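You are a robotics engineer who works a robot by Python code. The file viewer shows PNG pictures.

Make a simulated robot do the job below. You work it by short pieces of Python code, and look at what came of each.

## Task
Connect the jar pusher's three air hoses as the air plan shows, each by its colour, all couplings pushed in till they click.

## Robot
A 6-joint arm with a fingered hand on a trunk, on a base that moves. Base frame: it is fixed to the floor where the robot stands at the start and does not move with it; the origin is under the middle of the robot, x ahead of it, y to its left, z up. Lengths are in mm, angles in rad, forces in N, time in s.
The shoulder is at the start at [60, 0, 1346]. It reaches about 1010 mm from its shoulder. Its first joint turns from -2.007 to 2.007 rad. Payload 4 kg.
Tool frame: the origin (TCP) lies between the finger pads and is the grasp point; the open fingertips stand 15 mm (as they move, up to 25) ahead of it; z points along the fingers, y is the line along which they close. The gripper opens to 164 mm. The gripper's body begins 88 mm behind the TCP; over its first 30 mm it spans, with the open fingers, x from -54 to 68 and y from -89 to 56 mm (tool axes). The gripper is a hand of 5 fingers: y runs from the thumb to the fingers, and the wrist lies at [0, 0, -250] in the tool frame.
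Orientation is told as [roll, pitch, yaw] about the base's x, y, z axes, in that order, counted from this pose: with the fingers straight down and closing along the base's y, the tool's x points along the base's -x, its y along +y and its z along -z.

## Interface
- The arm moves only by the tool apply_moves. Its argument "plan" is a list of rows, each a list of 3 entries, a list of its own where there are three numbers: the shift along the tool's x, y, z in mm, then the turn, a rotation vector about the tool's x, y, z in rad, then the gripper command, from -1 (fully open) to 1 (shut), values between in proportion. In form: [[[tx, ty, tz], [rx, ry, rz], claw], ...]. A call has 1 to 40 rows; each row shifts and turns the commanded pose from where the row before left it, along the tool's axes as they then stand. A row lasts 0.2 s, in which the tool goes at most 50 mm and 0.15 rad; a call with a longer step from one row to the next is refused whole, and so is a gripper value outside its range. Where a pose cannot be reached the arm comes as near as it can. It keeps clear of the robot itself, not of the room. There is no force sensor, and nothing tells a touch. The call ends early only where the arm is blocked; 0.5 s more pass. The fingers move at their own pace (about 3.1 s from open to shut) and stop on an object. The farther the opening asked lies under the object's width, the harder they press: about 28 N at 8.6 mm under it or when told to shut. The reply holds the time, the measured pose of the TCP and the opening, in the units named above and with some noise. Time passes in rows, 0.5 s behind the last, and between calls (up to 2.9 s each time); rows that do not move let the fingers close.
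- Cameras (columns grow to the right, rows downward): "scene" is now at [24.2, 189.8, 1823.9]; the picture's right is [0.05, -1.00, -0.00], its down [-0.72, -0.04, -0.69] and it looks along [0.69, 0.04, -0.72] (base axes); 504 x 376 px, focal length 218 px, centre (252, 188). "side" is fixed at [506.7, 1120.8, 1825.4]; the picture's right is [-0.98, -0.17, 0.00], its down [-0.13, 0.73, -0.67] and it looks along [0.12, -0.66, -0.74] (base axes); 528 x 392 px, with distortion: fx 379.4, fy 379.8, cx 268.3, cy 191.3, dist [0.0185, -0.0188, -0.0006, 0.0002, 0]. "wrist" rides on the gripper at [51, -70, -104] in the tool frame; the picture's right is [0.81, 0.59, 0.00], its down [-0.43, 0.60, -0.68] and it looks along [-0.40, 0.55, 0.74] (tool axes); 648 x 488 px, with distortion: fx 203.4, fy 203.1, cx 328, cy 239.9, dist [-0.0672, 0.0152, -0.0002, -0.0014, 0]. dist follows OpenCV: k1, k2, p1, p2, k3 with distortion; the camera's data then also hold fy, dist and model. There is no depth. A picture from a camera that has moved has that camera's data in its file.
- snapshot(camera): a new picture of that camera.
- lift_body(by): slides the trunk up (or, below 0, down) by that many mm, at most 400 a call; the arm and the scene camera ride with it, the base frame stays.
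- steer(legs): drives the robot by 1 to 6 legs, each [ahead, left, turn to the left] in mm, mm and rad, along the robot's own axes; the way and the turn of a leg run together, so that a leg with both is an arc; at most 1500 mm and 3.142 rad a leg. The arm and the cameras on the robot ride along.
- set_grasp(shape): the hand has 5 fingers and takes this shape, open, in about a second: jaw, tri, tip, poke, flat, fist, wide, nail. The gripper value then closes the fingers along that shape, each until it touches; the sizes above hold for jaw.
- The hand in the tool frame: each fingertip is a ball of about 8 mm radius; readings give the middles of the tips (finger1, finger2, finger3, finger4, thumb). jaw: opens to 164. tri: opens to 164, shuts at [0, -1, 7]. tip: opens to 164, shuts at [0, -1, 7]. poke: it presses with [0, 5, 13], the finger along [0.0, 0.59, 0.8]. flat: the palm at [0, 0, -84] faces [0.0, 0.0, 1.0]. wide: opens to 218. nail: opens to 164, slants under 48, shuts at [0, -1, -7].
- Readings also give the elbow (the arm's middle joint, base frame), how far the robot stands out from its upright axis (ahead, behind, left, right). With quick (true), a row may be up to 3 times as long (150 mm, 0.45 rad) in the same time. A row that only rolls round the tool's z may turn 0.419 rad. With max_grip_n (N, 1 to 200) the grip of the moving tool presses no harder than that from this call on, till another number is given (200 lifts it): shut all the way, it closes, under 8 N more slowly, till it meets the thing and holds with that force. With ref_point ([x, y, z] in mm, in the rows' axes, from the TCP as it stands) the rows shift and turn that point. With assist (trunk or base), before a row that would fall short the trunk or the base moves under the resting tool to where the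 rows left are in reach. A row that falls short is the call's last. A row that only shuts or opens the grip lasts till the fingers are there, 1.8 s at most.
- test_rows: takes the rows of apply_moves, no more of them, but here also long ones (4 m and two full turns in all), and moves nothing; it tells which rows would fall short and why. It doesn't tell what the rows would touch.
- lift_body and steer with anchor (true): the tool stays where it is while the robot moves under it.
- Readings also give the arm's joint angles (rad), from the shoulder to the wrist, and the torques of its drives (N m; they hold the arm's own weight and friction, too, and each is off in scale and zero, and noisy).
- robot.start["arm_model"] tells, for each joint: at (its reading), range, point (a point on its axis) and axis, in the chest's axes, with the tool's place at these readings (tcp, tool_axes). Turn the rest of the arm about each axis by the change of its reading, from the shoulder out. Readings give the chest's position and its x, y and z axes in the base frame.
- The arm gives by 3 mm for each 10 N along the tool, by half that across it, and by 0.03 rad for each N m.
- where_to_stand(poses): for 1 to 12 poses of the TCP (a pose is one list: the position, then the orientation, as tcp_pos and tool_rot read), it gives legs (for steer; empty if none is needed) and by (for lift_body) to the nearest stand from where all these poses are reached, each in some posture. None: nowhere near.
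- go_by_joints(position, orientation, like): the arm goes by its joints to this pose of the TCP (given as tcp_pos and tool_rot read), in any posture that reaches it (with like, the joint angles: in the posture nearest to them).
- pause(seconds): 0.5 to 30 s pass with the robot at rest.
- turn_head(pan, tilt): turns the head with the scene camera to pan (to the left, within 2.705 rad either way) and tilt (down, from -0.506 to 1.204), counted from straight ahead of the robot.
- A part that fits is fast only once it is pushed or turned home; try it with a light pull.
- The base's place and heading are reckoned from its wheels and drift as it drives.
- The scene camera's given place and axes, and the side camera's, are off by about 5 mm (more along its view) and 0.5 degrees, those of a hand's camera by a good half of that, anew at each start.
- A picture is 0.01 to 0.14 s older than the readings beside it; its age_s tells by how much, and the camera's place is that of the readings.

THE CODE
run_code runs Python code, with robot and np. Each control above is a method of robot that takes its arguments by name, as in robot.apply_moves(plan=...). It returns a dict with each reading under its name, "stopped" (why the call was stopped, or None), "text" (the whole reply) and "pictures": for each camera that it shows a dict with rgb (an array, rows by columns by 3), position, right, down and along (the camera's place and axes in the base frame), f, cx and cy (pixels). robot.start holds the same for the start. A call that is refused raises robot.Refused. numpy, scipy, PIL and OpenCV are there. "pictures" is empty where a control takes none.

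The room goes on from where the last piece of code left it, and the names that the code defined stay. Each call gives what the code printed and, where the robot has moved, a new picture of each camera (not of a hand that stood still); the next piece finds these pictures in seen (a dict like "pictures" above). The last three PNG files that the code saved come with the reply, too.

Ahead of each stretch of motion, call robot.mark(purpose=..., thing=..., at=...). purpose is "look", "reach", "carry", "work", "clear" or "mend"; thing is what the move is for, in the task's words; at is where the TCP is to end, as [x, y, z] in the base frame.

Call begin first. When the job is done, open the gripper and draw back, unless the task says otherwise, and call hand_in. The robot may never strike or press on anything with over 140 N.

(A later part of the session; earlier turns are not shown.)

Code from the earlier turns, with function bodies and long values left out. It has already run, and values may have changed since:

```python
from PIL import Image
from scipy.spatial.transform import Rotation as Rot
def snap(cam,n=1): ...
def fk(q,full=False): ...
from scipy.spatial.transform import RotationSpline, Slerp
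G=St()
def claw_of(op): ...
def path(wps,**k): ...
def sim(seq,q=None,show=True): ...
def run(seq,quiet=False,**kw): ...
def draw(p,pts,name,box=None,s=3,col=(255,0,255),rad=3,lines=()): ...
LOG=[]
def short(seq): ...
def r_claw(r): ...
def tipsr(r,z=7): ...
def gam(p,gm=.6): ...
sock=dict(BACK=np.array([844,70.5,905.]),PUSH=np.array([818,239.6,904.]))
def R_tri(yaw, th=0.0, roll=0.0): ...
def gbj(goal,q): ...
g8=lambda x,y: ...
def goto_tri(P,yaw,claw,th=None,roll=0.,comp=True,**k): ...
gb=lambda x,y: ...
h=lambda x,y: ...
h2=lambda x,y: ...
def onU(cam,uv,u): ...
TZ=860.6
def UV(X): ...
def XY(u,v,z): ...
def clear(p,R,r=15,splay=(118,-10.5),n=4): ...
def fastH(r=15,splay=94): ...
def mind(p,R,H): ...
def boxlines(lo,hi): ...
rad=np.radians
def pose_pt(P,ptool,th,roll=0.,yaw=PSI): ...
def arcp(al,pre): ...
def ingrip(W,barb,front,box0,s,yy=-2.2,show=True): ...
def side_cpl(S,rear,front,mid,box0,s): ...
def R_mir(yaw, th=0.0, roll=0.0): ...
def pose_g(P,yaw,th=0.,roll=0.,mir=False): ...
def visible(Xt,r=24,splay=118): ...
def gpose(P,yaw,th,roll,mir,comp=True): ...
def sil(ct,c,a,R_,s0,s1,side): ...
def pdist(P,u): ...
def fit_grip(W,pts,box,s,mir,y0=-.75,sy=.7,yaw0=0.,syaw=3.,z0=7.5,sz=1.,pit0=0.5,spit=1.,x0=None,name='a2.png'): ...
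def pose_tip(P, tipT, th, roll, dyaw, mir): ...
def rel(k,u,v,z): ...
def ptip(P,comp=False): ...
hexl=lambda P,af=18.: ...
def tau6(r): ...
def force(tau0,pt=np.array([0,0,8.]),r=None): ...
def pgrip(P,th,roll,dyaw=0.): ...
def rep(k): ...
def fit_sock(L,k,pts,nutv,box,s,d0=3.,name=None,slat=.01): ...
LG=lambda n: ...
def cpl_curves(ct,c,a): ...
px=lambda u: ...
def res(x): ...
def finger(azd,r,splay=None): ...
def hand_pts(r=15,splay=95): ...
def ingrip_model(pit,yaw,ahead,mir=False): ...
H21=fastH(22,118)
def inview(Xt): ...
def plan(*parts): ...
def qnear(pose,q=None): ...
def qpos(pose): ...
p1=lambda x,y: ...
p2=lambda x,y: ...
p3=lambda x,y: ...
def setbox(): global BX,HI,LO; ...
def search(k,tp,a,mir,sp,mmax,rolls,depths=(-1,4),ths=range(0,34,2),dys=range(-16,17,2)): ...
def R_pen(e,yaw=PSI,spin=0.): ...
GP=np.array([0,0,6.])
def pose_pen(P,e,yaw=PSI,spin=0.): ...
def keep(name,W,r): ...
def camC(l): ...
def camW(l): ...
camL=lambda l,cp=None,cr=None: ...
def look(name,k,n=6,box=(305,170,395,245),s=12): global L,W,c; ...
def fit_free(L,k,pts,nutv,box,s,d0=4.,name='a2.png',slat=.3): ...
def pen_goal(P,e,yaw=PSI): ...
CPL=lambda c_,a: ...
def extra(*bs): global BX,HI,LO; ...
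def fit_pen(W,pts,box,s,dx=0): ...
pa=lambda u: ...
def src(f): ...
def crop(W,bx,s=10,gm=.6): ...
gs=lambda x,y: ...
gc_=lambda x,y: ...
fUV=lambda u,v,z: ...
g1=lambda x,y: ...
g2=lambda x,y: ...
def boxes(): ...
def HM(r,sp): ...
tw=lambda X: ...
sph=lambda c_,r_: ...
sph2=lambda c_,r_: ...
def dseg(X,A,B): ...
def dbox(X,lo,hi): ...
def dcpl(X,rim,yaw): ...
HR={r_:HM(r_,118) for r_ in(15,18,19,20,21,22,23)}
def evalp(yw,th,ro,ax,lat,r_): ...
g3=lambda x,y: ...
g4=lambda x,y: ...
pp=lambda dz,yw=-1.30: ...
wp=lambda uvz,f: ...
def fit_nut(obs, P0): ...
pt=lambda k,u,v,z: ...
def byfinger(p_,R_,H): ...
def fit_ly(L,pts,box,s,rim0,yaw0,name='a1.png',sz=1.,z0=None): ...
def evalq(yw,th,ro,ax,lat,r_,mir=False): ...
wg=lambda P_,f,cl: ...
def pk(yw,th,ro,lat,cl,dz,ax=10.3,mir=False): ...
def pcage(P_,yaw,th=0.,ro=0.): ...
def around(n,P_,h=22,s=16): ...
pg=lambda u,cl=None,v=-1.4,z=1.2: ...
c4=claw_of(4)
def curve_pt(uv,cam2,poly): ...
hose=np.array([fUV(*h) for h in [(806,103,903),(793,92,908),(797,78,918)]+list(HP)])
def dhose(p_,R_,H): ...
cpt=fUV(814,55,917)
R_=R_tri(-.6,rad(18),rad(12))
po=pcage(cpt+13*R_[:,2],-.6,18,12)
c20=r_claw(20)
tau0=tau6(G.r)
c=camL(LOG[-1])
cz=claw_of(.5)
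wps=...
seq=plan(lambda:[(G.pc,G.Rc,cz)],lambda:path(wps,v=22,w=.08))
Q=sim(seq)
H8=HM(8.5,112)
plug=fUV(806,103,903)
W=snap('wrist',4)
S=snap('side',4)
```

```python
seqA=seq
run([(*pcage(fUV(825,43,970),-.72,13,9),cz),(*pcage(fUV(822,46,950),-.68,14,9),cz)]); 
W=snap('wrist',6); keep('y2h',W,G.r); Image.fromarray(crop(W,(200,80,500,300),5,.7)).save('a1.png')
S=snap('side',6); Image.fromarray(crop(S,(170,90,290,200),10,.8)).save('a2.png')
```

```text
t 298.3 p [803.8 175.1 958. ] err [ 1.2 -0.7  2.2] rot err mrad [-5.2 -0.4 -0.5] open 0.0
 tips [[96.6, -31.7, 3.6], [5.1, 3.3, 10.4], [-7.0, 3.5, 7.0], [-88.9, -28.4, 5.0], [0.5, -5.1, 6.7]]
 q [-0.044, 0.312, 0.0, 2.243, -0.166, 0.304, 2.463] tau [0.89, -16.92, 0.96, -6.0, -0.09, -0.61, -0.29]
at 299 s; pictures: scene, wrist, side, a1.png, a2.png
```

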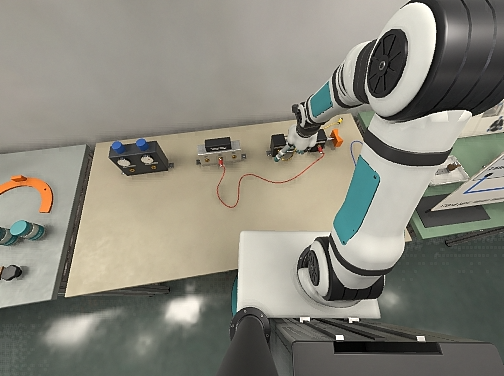

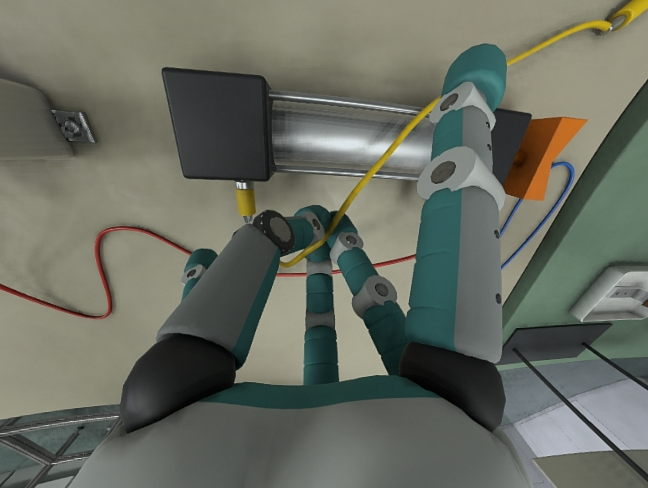

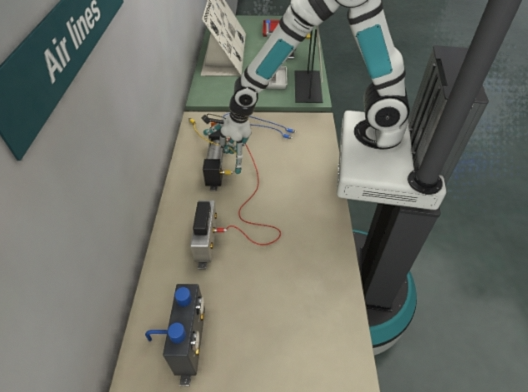

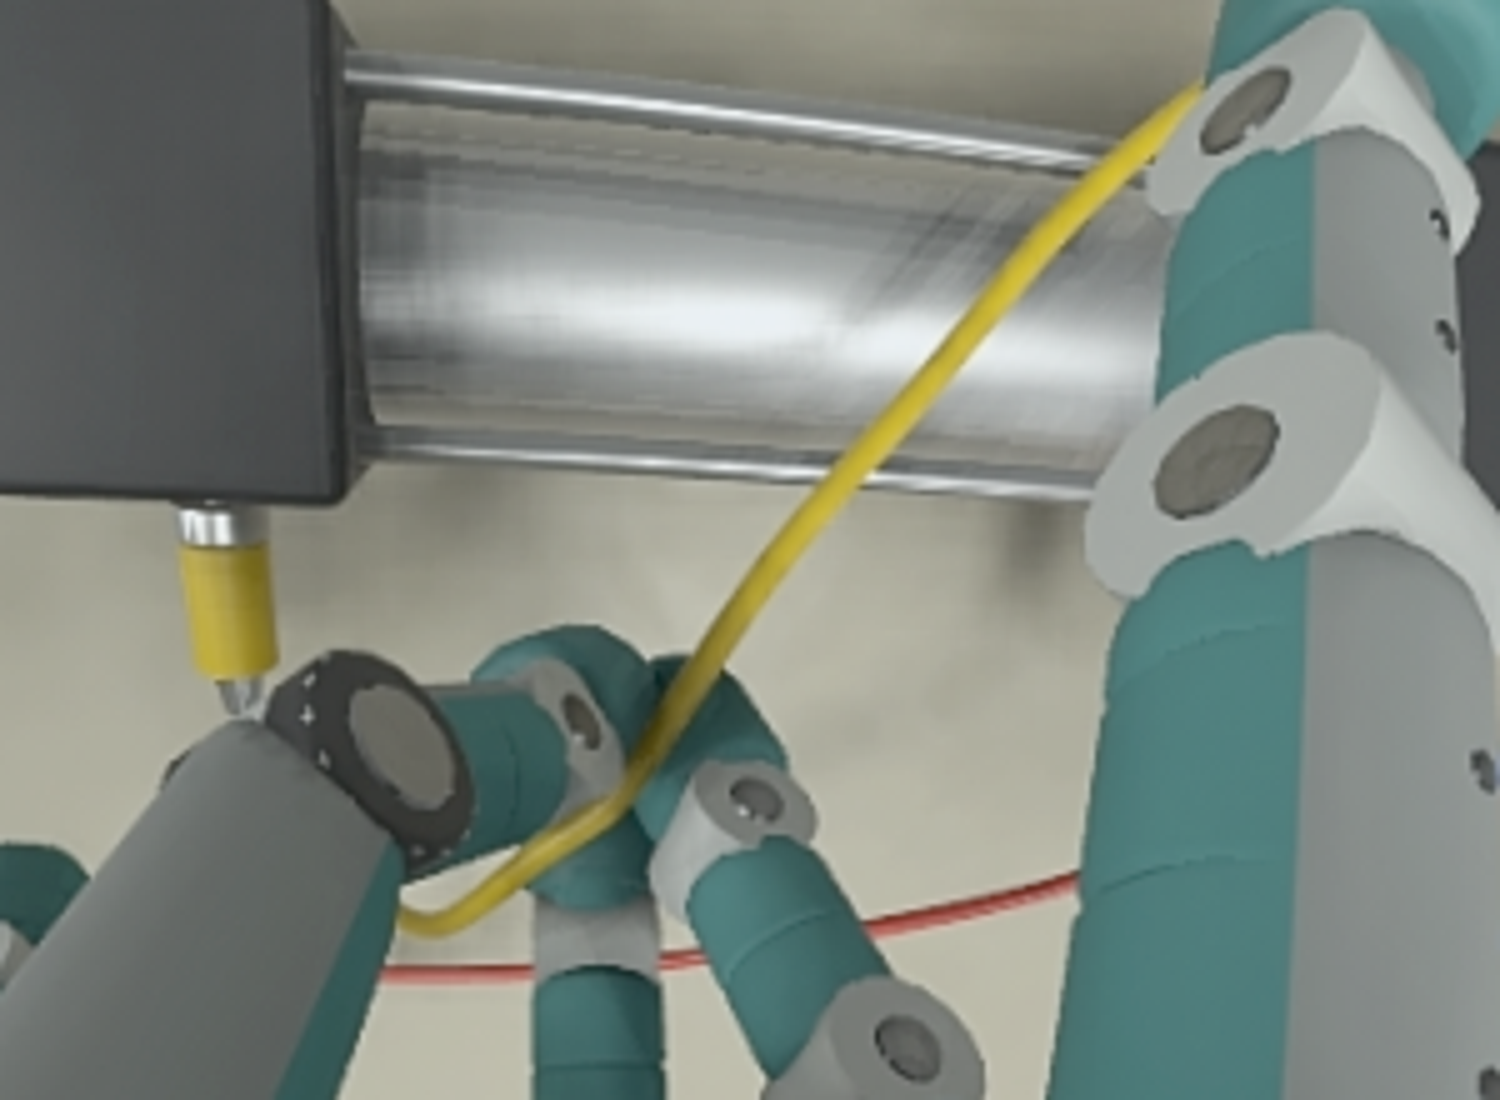

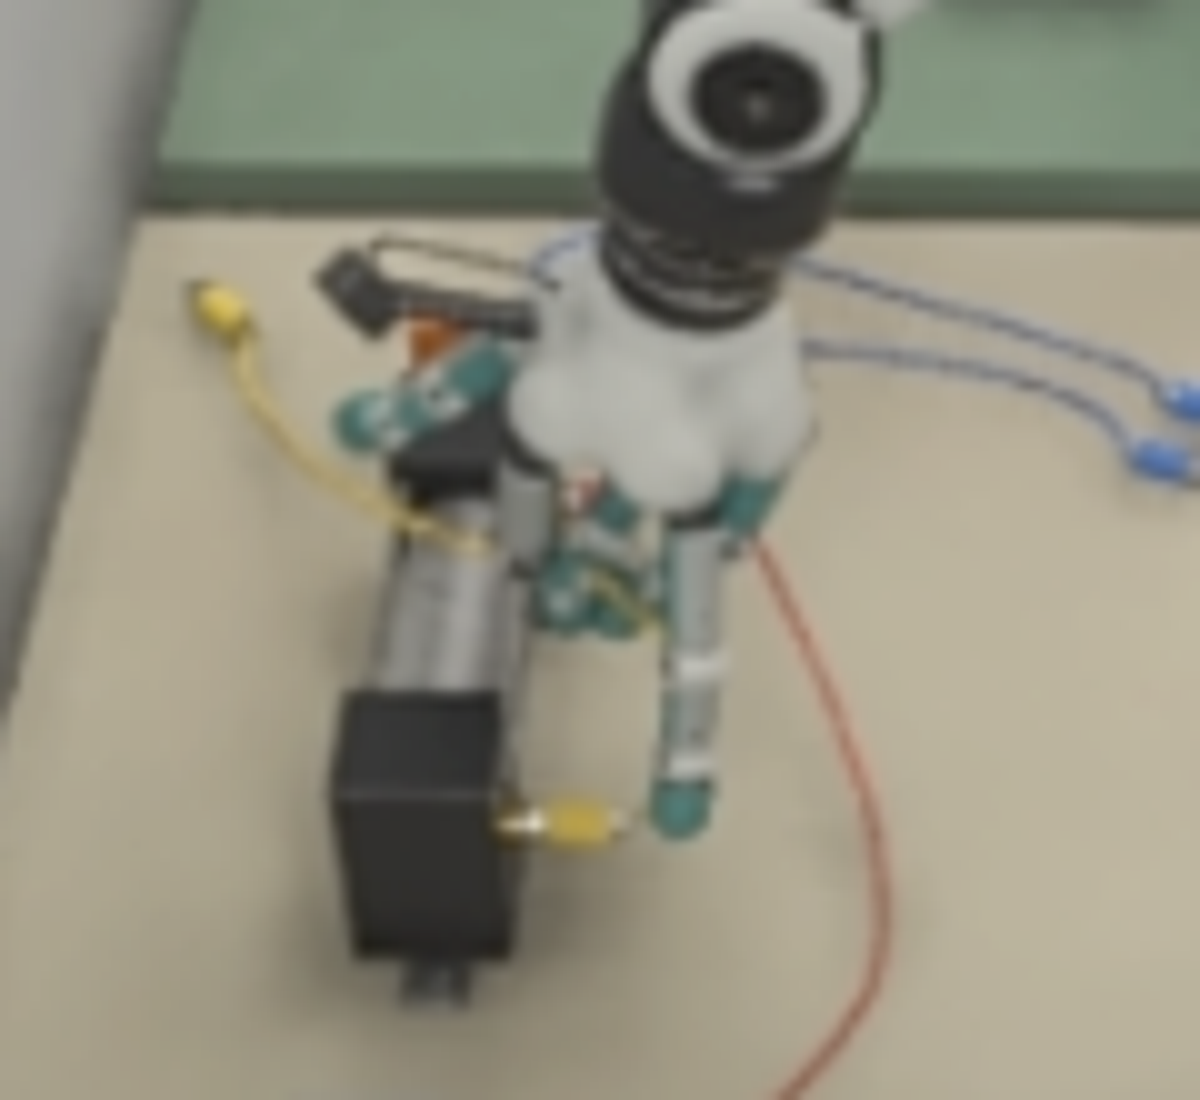

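```python
GD=[([-0.899,0.262,2.396,-2.016,0.648,-0.541],[0.74,-14.14,-5.18,-0.26,0.85,-0.2]),([0.339,0.89,1.187,0,1.063,2.756],[0.2,-28.49,-7.78,0.08,-0.27,-0.17]),([0.342,0.993,1.196,0.042,0.958,2.534],[0.8,-29.35,-7.18,0.06,-0.29,-0.14]),([0.328,0.867,1.19,0,1.082,2.714],[0.13,-27.56,-8.56,0.01,-0.15,-0.19]),([-0.421,0.384,2.19,-0.668,0.728,2.325],[0.84,-17.81,-4.73,-0.2,0.08,-0.22]),([-0.4,0.534,2.093,-0.716,0.681,2.361],[0.69,-20.15,-4.81,-0.27,0.09,-0.2]),([-0.147,0.496,2.164,0.042,0.394,1.299],[0.52,-17.95,-4.45,0.11,-0.32,-0.22]),([-0.471,0.59,2.07,-0.902,0.782,2.625],[1.04,-20.36,-4.84,-0.48,0.39,-0.17]),([-0.391,0.473,2.133,-0.785,0.635,2.382],[0.21,-18.24,-5.23,-0.21,0.23,-0.15]),([-0.117,0.272,2.203,-0.326,0.494,2.51],[0.69,-16.14,-5.74,-0.02,-0.48,-0.21]),([-0.044,0.312,2.243,-0.166,0.304,2.463],[0.89,-16.92,-6.0,-0.09,-0.61,-0.29])]
def greg(q):
    p,R,pts,ax=fk(np.array(q,float),True); A=np.zeros((6,9))
    for j,(P_,n) in enumerate(((pts[2],2),(p-250*R[:,2],3),(p-130*R[:,2],6))):
        A[:n,j]=(np.cross(ax,P_-pts)[:n,2])/1000
    A[:,3:]=np.eye(6); return A
wj=1/np.array([.7,.9,.6,.15,.15,.1])
A_=np.vstack([greg(q)*wj[:,None] for q,t in GD]); b_=np.concatenate([np.array(t)*wj for q,t in GD]); gw=np.linalg.lstsq(A_,b_,rcond=None)[0]
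print(gw, np.std([np.array(t)-greg(q)@gw for q,t in GD],0))
F=lambda pt=np.array([0,0,8.]):force(greg(G.q)@gw,pt)[0]
print(F())
cl=claw_of(3.8)
wpsS=[(*pcage(fUV(857,10,953),-.62,6,10),cl),(*pcage(fUV(900,-28,955),-.75,0,14),cl),(*pcage(fUV(933,-75,953),-1.0,-6,19),cl),(*pcage(fUV(958,-120,950),-1.2,-10,22),cl)]
seqS=plan(lambda:[(G.pc,G.Rc,cl)],lambda:path(wpsS,v=14,w=.08,ramp=1)); sim(seqS); H9=HM(10,118)
print([(round(float(mind(p_,R2,H9)[0])),mind(p_,R2,H9)[1]) for p_,R2,c_ in seqS])
```

```text
[40.09 11.09 12.29  0.61 -0.67  0.72  0.05 -0.22 -0.2 ] [0.29 0.55 0.32 0.07 0.06 0.04]
[-0.44 -0.76  1.52]
rows 18 end q [0.36 0.76 1.53 0.57 0.77 1.98] min margins [1.6  0.63 0.32 2.29 0.65 0.54] max step [0.04 0.03 0.06 0.12 0.06 0.17]
[(16, 'th/rod'), (13, 'th/rod'), (9, 'th/rod'), (7, 'f2/rod'), (6, 'f3/rod'), (6, 'f3/rod'), (10, 'f3/rod'), (10, 'f2/rod2'), (4, 'f2/BACKcap'), (0, 'f2/BACKcap'), (1, 'f3/BACKcap'), (5, 'f3/BACKcap'), (9, 'f3/BACKcap'), (13, 'f3/BACKcap'), (16, 'f3/BACKcap'), (20, 'f3/BACKcap'), (26, 'f1/wall'), (26, 'f1/wall')]
at 299 s; pictures: none, as the robot has not moved
```

```python
wpsS=[(*pcage(fUV(857,10,955),-.62,6,10),cl),(*pcage(fUV(900,-26,962),-.75,0,14),cl),(*pcage(fUV(935,-72,959),-1.0,-6,19),cl),(*pcage(fUV(958,-120,950),-1.2,-10,22),cl)]
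seqS=plan(lambda:[(G.pc,G.Rc,cl)],lambda:path(wpsS,v=14,w=.08,ramp=1)); print(min(mind(p_,R2,H9) for p_,R2,c_ in seqS))
def guarded(seq,cuts,lim,**kw):
    i=0
    for j in cuts:
        run(seq[i:j],quiet=True,**kw); i=j; f=F(); print(j,np.round(UV(G.pc+G.Rc@GP)),'F',np.round(f,1),'open',G.r['opening'],'spare',np.round(np.hypot(*G.tips[[0,3],:2].T)))
        if np.linalg.norm(f)>lim: print('halt'); break
    return i
iS=guarded(seqS,[4,6],3.)
W=snap('wrist',4); keep('y2i',W,G.r); Image.fromarray(crop(W,(150,60,450,300),5,.7)).save('a1.png')
S=snap('side',4); Image.fromarray(crop(S,(170,90,290,200),10,.8)).save('a2.png')
```

```text
(np.float64(7.453275191703222), 'f3/rod')
4 [845.  21. 953.] F [-0.2 -0.3  0.6] open 3.2 spare [116. 116.]
6 [865.   3. 956.] F [ 0.6 -1.   0.4] open 2.9 spare [119. 116.]
at 305 s; pictures: scene, wrist, side, a1.png, a2.png
```

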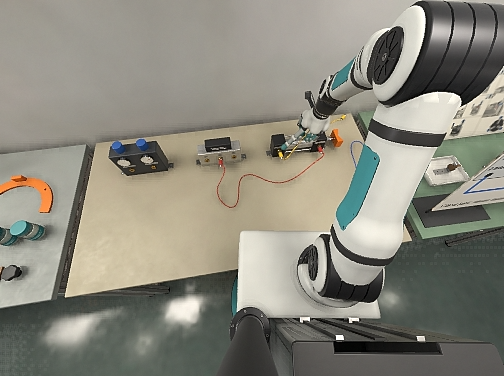

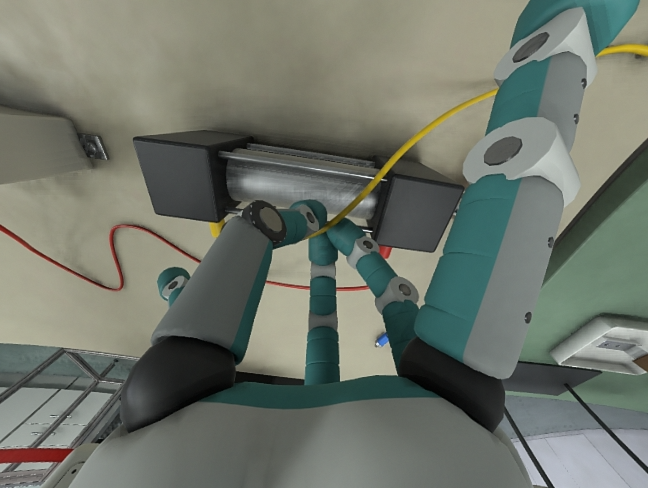

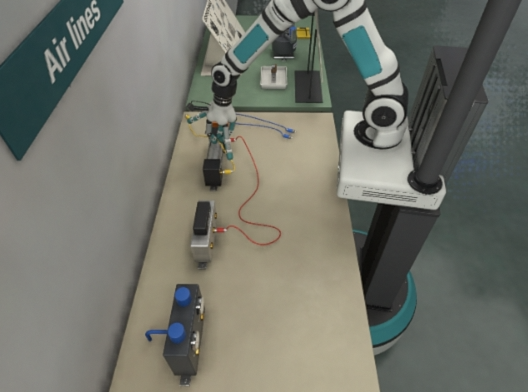

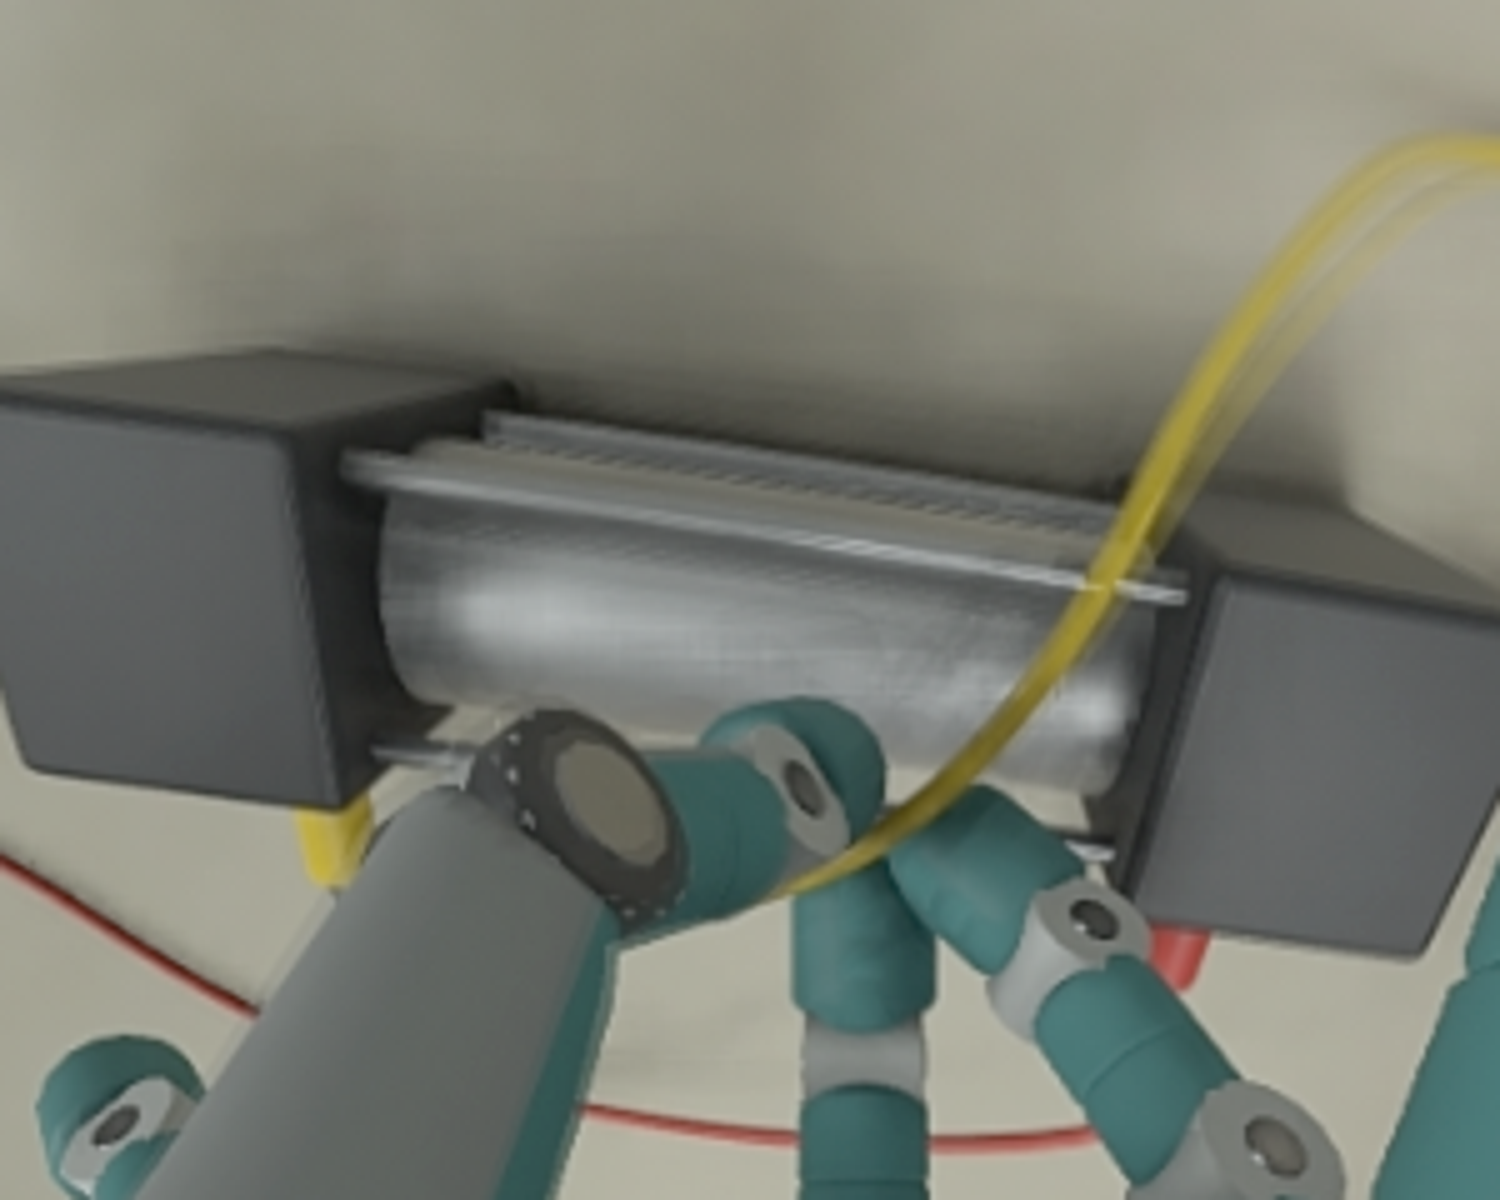

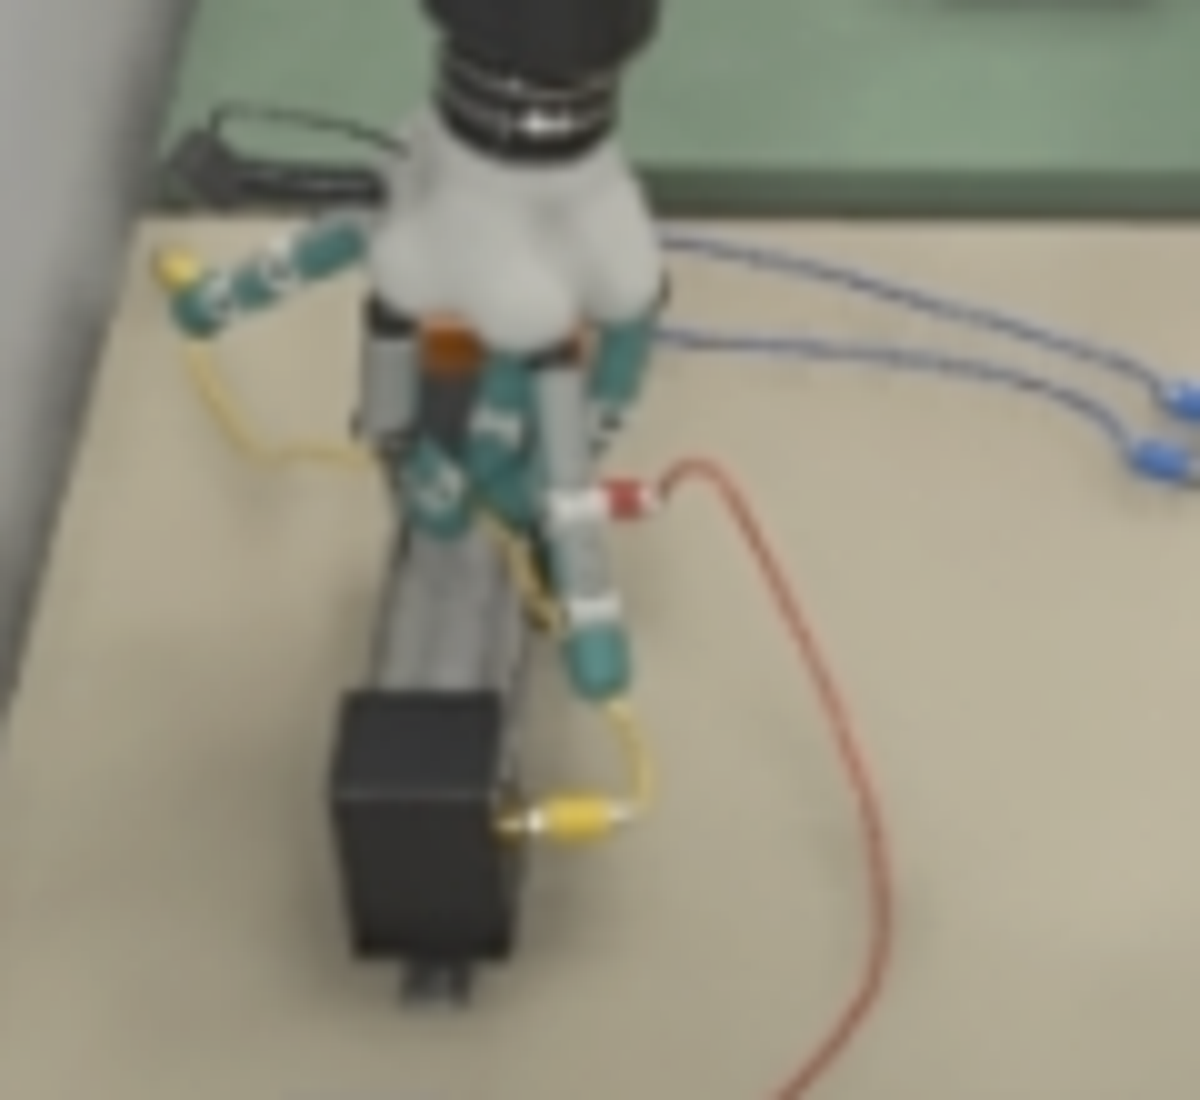

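```python
print(len(seqS))
iS=6+guarded(seqS[6:],[2,5,8,len(seqS)-6],2.8)
W=snap('wrist',1); W=snap('wrist',3); keep('y2j',W,G.r); Image.fromarray(gam(W,.7)['rgb']).resize((1296,976),Image.BICUBIC).save('a1.png')
S=snap('side',4); Image.fromarray(crop(S,(170,90,290,200),10,.8)).save('a2.png')
```

```text
18
2 [886. -14. 960.] F [ 0.8 -1.3  1.5] open 4.8 spare [119. 116.]
5 [915. -43. 962.] F [-0.1 -0.1 -0.1] open 4.0 spare [119. 116.]
8 [938. -77. 958.] F [-0.  -0.2 -0.6] open 4.0 spare [119. 116.]
12 [ 958. -120.  950.] F [ 0.  -0.  -0.3] open 4.0 spare [119. 116.]
at 311 s; pictures: scene, wrist, side, a1.png, a2.png
```

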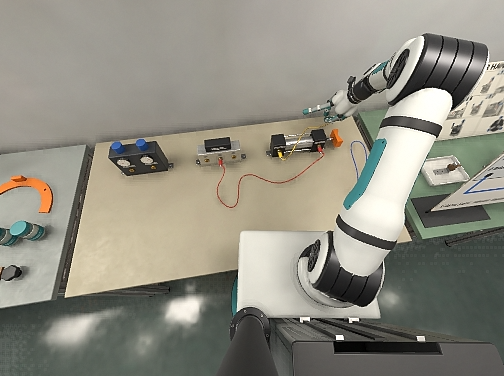

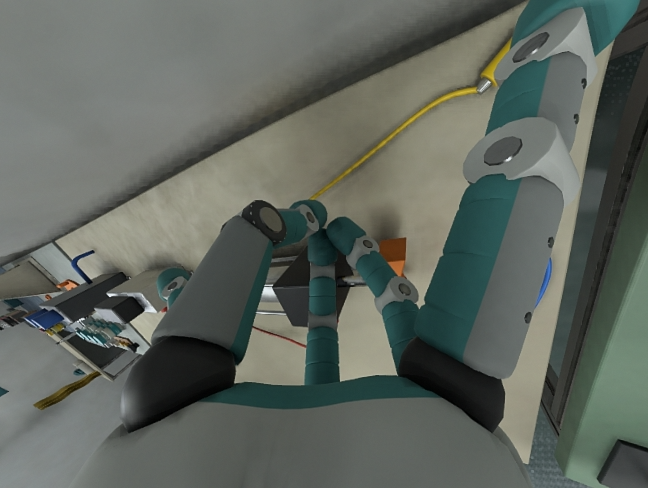

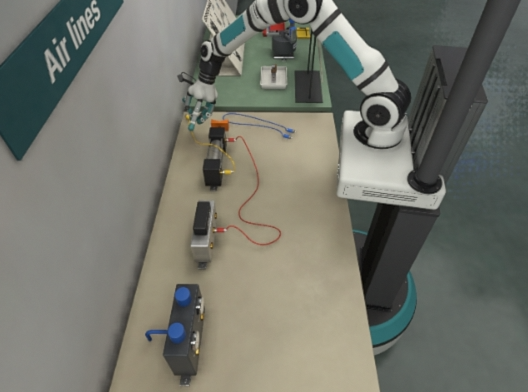

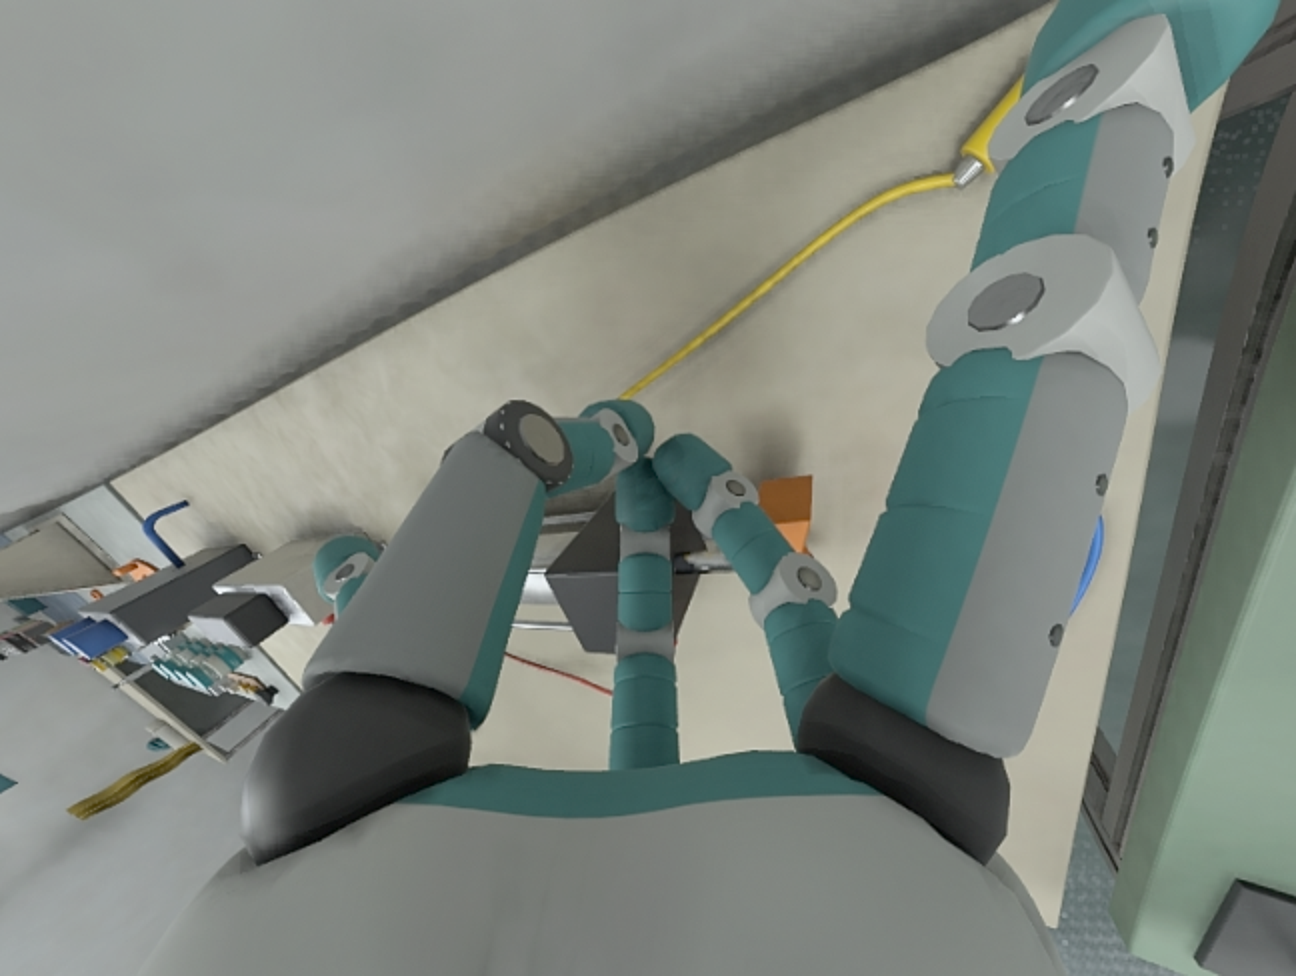

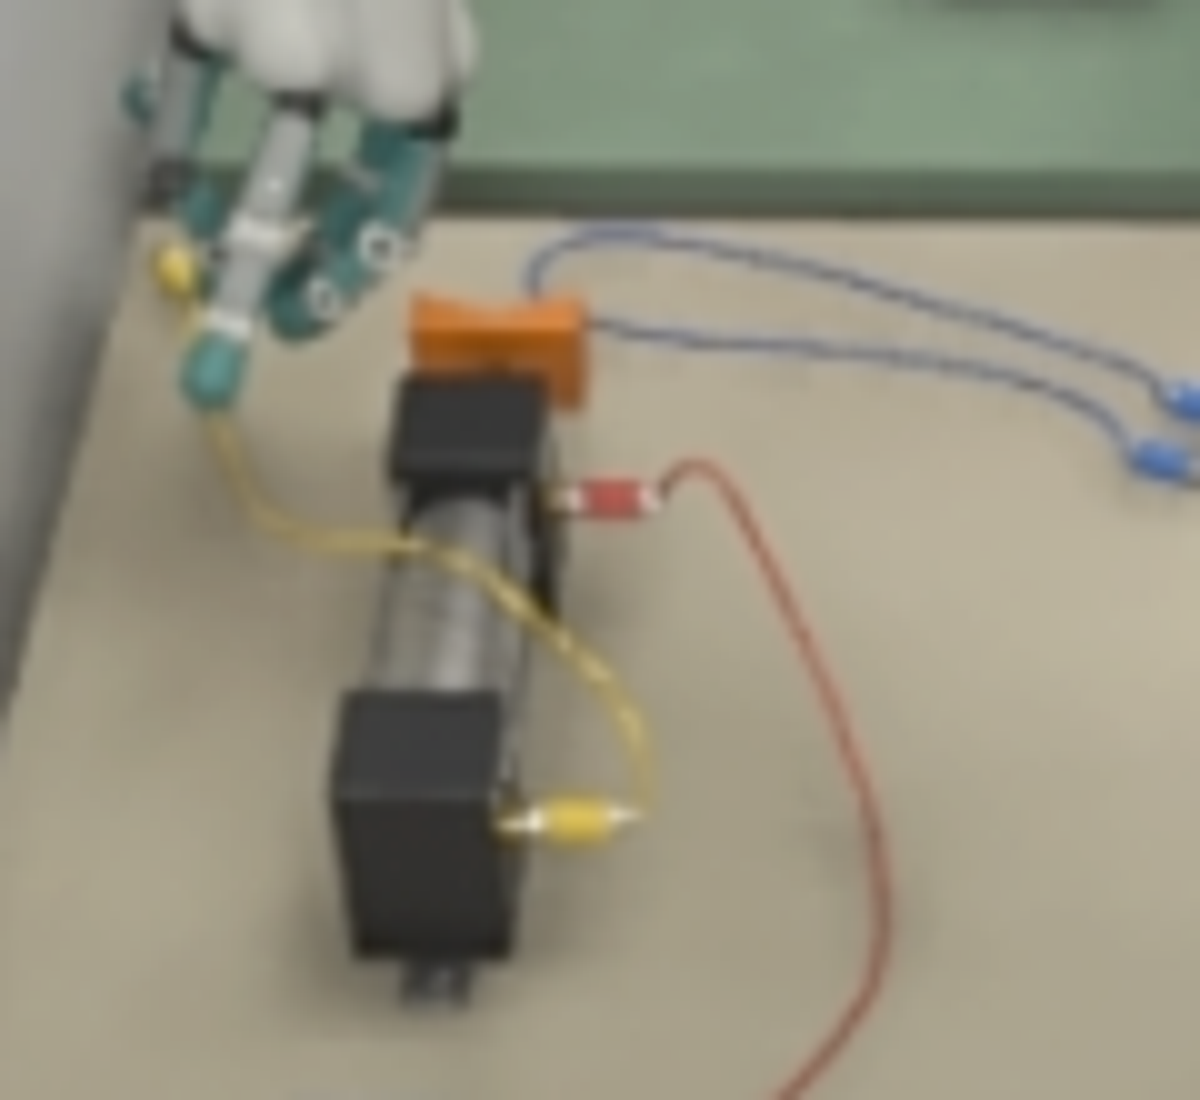

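```python
c215=r_claw(21.5); p_,R_,_=pg(-24); hovP=(p_-30*R_[:,2],R_)
sl=Slerp([0,1],Rot.from_matrix([G.Rc,R_]))
wq=lambda uvz,f,cl_:(fUV(*uvz)-sl(f).as_matrix()@GP,sl(f).as_matrix(),cl_)
seq=path([wq((925,-70,995),.2,r_claw(14)),wq((860,40,1010),.55,r_claw(19)),wq((815,120,975),.9,c215),(*hovP,c215)],v=36,w=.14)
sim(seq); print([(round(float(mind(p2,R2,H21)[0]))) for p2,R2,c_ in seq])
robot.mark(purpose='mend',thing='yellow coupling half out of PUSH',at=[float(x) for x in p_])
run(seq,max_grip_n=200); print(F())
W=snap('wrist',1); W=snap('wrist',6); keep('y2k',W,G.r); Image.fromarray(crop(W,(280,140,420,280),10,.7)).save('a1.png')
C=snap('scene',4); S=snap('side',4)
Image.fromarray(np.hstack([crop(S,(175,110,275,200),8,.8),crop(C,(250,110,350,200),8,.8)])).save('a2.png')
```

```text
rows 15 end q [-0.48  0.5   2.16 -1.    0.71  2.72] min margins [1.47 0.62 0.41 1.86 0.65 0.28] max step [0.1  0.07 0.08 0.14 0.03 0.09]
[24, 25, 30, 35, 43, 52, 61, 63, 54, 47, 39, 33, 26, 17, 15]
t 315.3 p [782.6 250.1 936.5] err [-0.3 -0.   2.1] rot err mrad [ 0.3  1.9 -2.6] open 27.3
 tips [[112.8, -36.8, -11.4], [12.7, 17.1, 7.6], [-12.6, 17.7, 6.1], [-109.9, -36.3, -9.2], [-0.2, -20.4, 5.9]]
 q [-0.478, 0.485, 0.0, 2.157, -0.988, 0.71, 2.702] tau [0.95, -19.22, 0.87, -4.18, -0.41, 0.23, -0.2]
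[ 0.44 -0.32 -0.7 ]
at 315 s; pictures: scene, wrist, side, a1.png, a2.png
```

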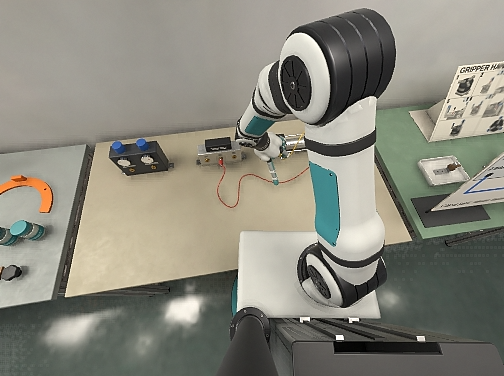

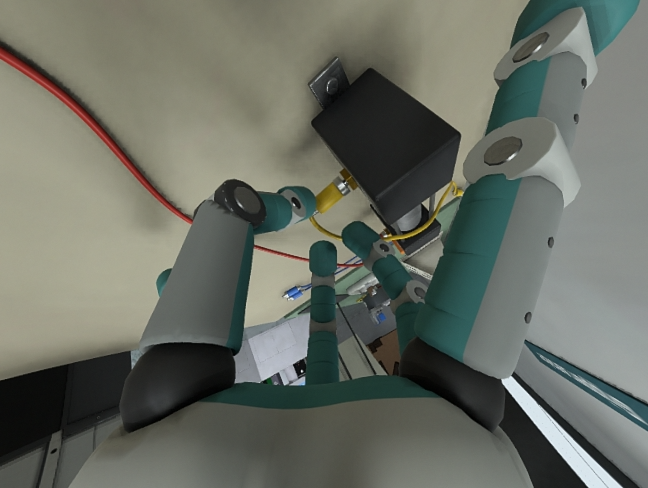

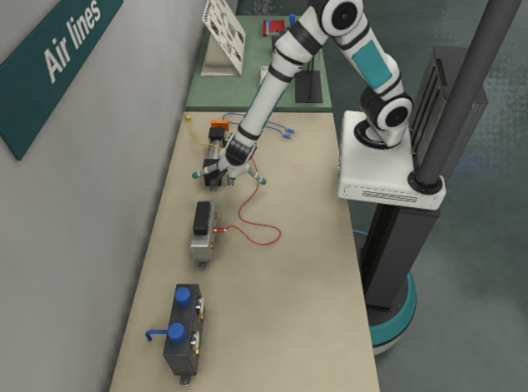

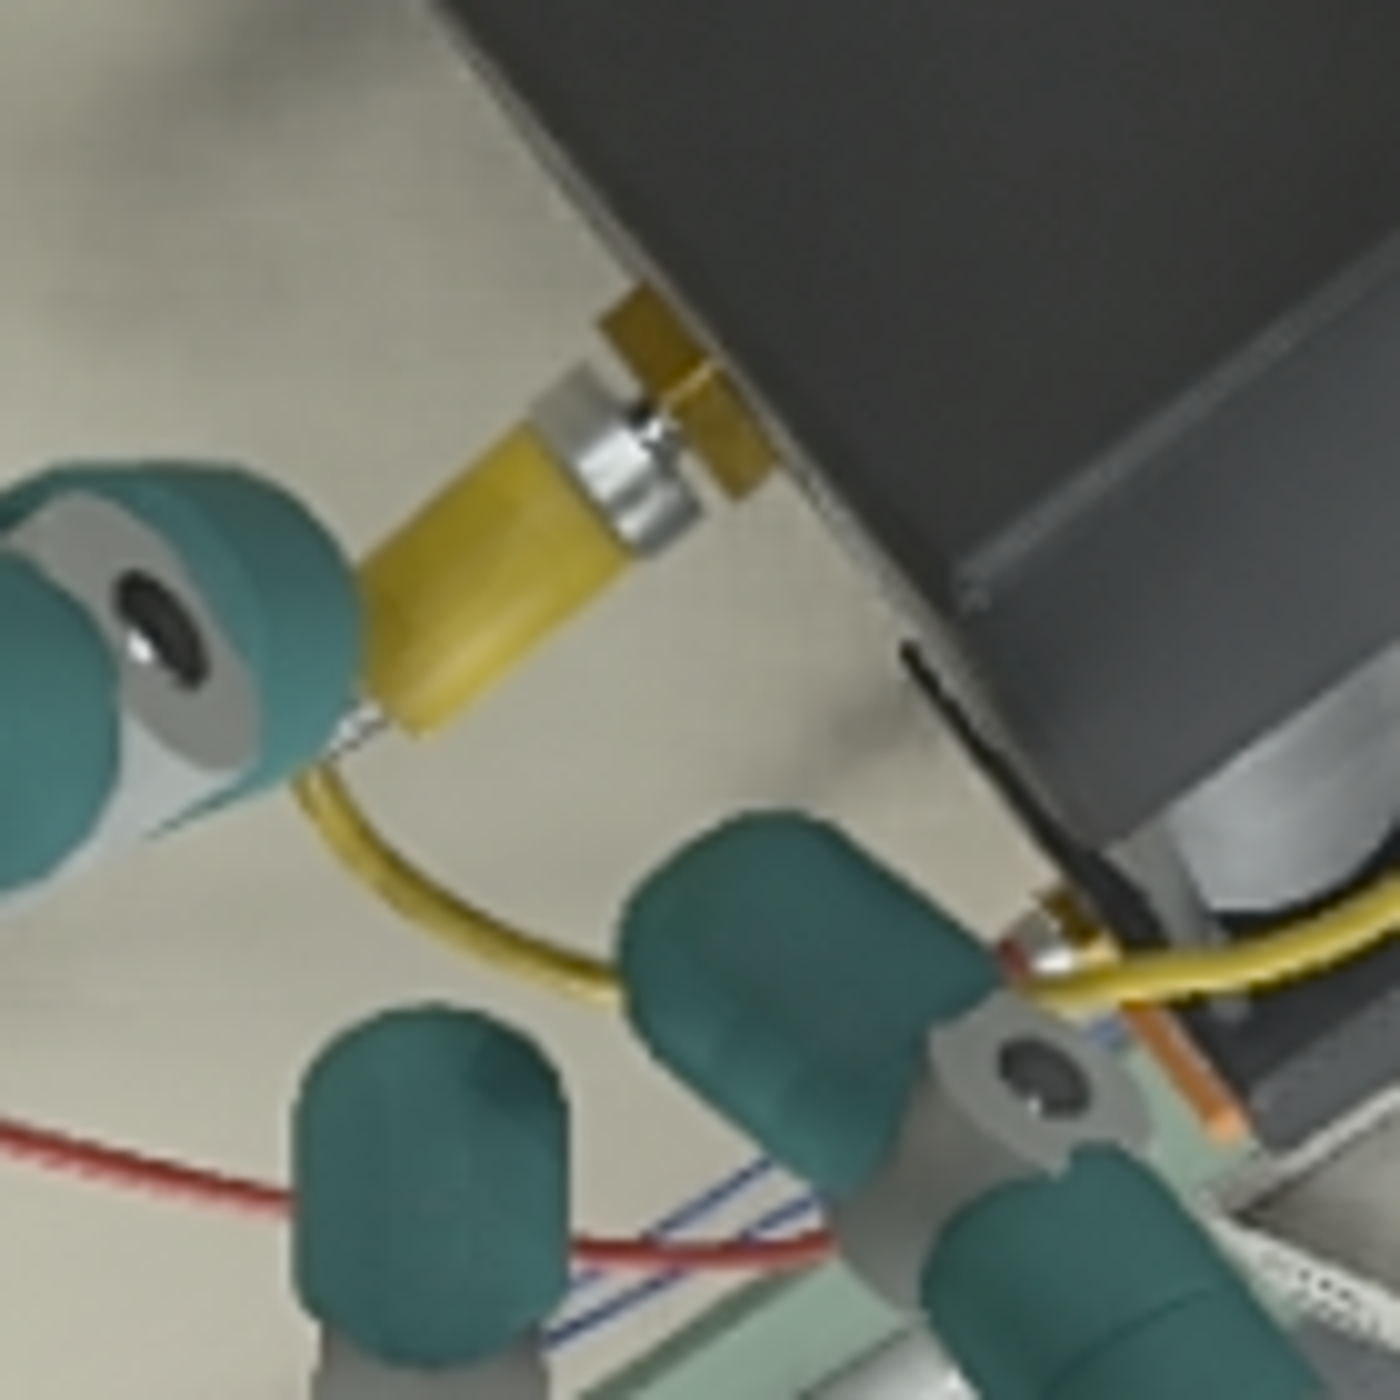

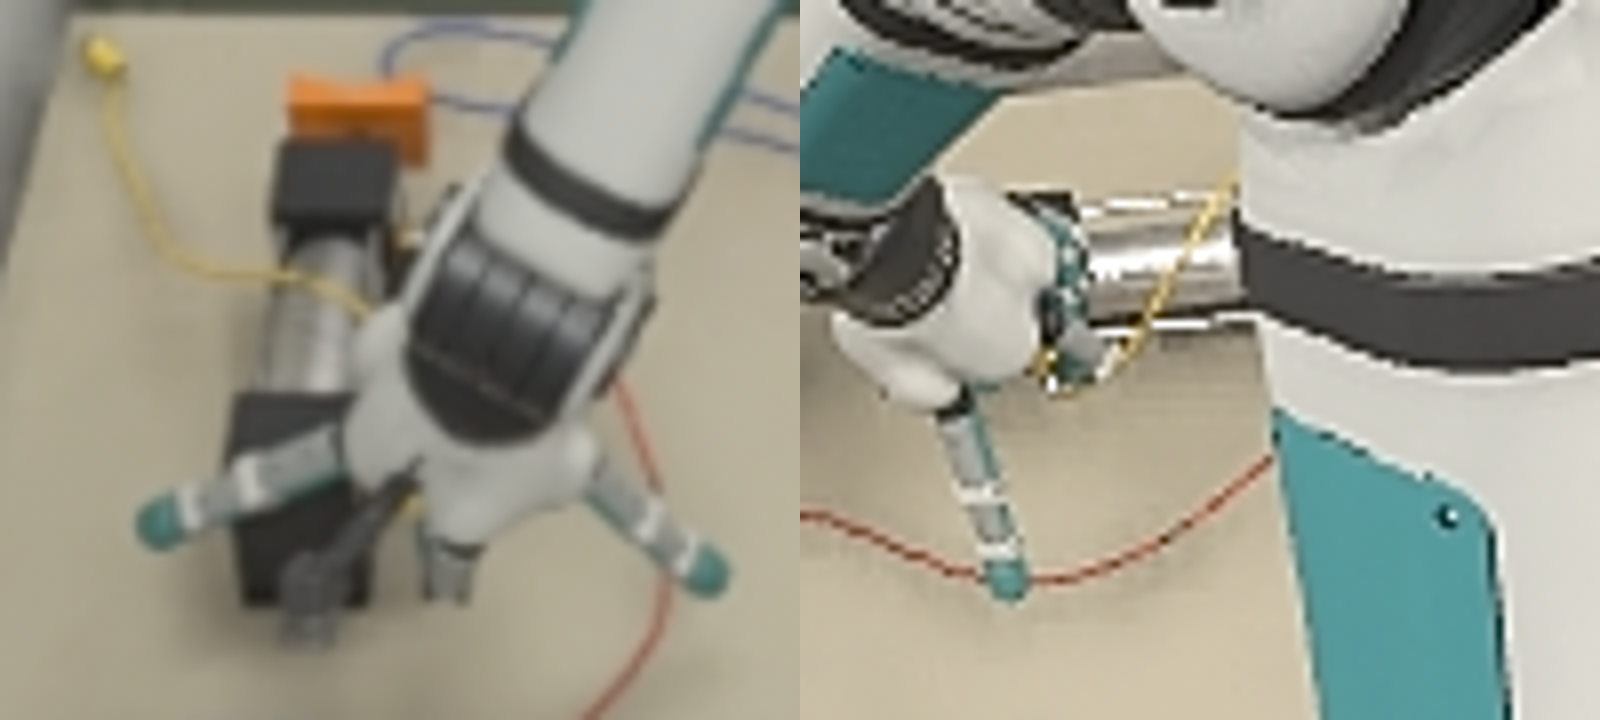

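```python
c_,a_=fit_free(LG('y2k'),'PUSH',{'s':[(370,560),(450,487),(520,425),(580,362),(435,730),(540,642),(630,560),(700,520)],'front':[(528,428),(570,490),(632,555)],'rim':[(385,712),(415,738)]},[(597,322),(738,503)],(280,140,420,280),10,d0=6.5,name=None)
gcU=UV(c_+8.7*a_)-UV(sock['PUSH']); print(gcU)
vv,zz=gcU[1],gcU[2]
pg=lambda u,cl=None:(*pgrip(rel('PUSH',u,vv,zz),12.5,-31,-2),G.claw if cl is None else cl)
p_,R_,_=pg(gcU[0]+1.5)
seq=path([(p_-14*R_[:,2],R_,G.claw),(p_-3*R_[:,2],R_,G.claw),pg(gcU[0])],v=9,w=.08,ramp=1); print([clear(p2,R2,21.5,n=1) for p2,R2,c2 in seq])
run(seq,quiet=True); print(G.tips.tolist(),F())
if np.linalg.norm(F())<3.5:
    run([pg(gcU[0],c4)]*4,quiet=True,max_grip_n=22); print(G.tips.tolist(),F())
Wa=snap('wrist',1); Wa=snap('wrist',6); keep('y2l',Wa,G.r); Image.fromarray(crop(Wa,(290,180,390,270),13)).save('a1.png')
```

```text
y2k depth 7.1 dir [-6.68 -6.06] lat [-0.03 -0.02] shift [ 0.15 -0.25 -0.11] rim rel [-29.1    3.13   2.97] cost 5.2
[-20.5    2.13   2.06]
['f2/PUSHcap:12', 'f2/PUSHcap:7', 'f2/PUSHcap:4', 'f3/cplPUSH:0', 'f3/cplPUSH:1']
[[112.8, -36.8, -11.4], [11.4, 17.4, 5.9], [-12.1, 16.9, 5.8], [-109.9, -36.3, -9.2], [-0.2, -20.4, 5.9]] [ 1.07 -0.24  0.43]
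[[91.8, -30.4, 4.0], [6.0, 10.8, 6.1], [-7.2, 11.9, 6.0], [-91.6, -30.3, 4.0], [0.8, -11.6, 5.9]] [-0.83  0.51 -0.19]
at 319 s; pictures: scene, wrist, side, a1.png
```

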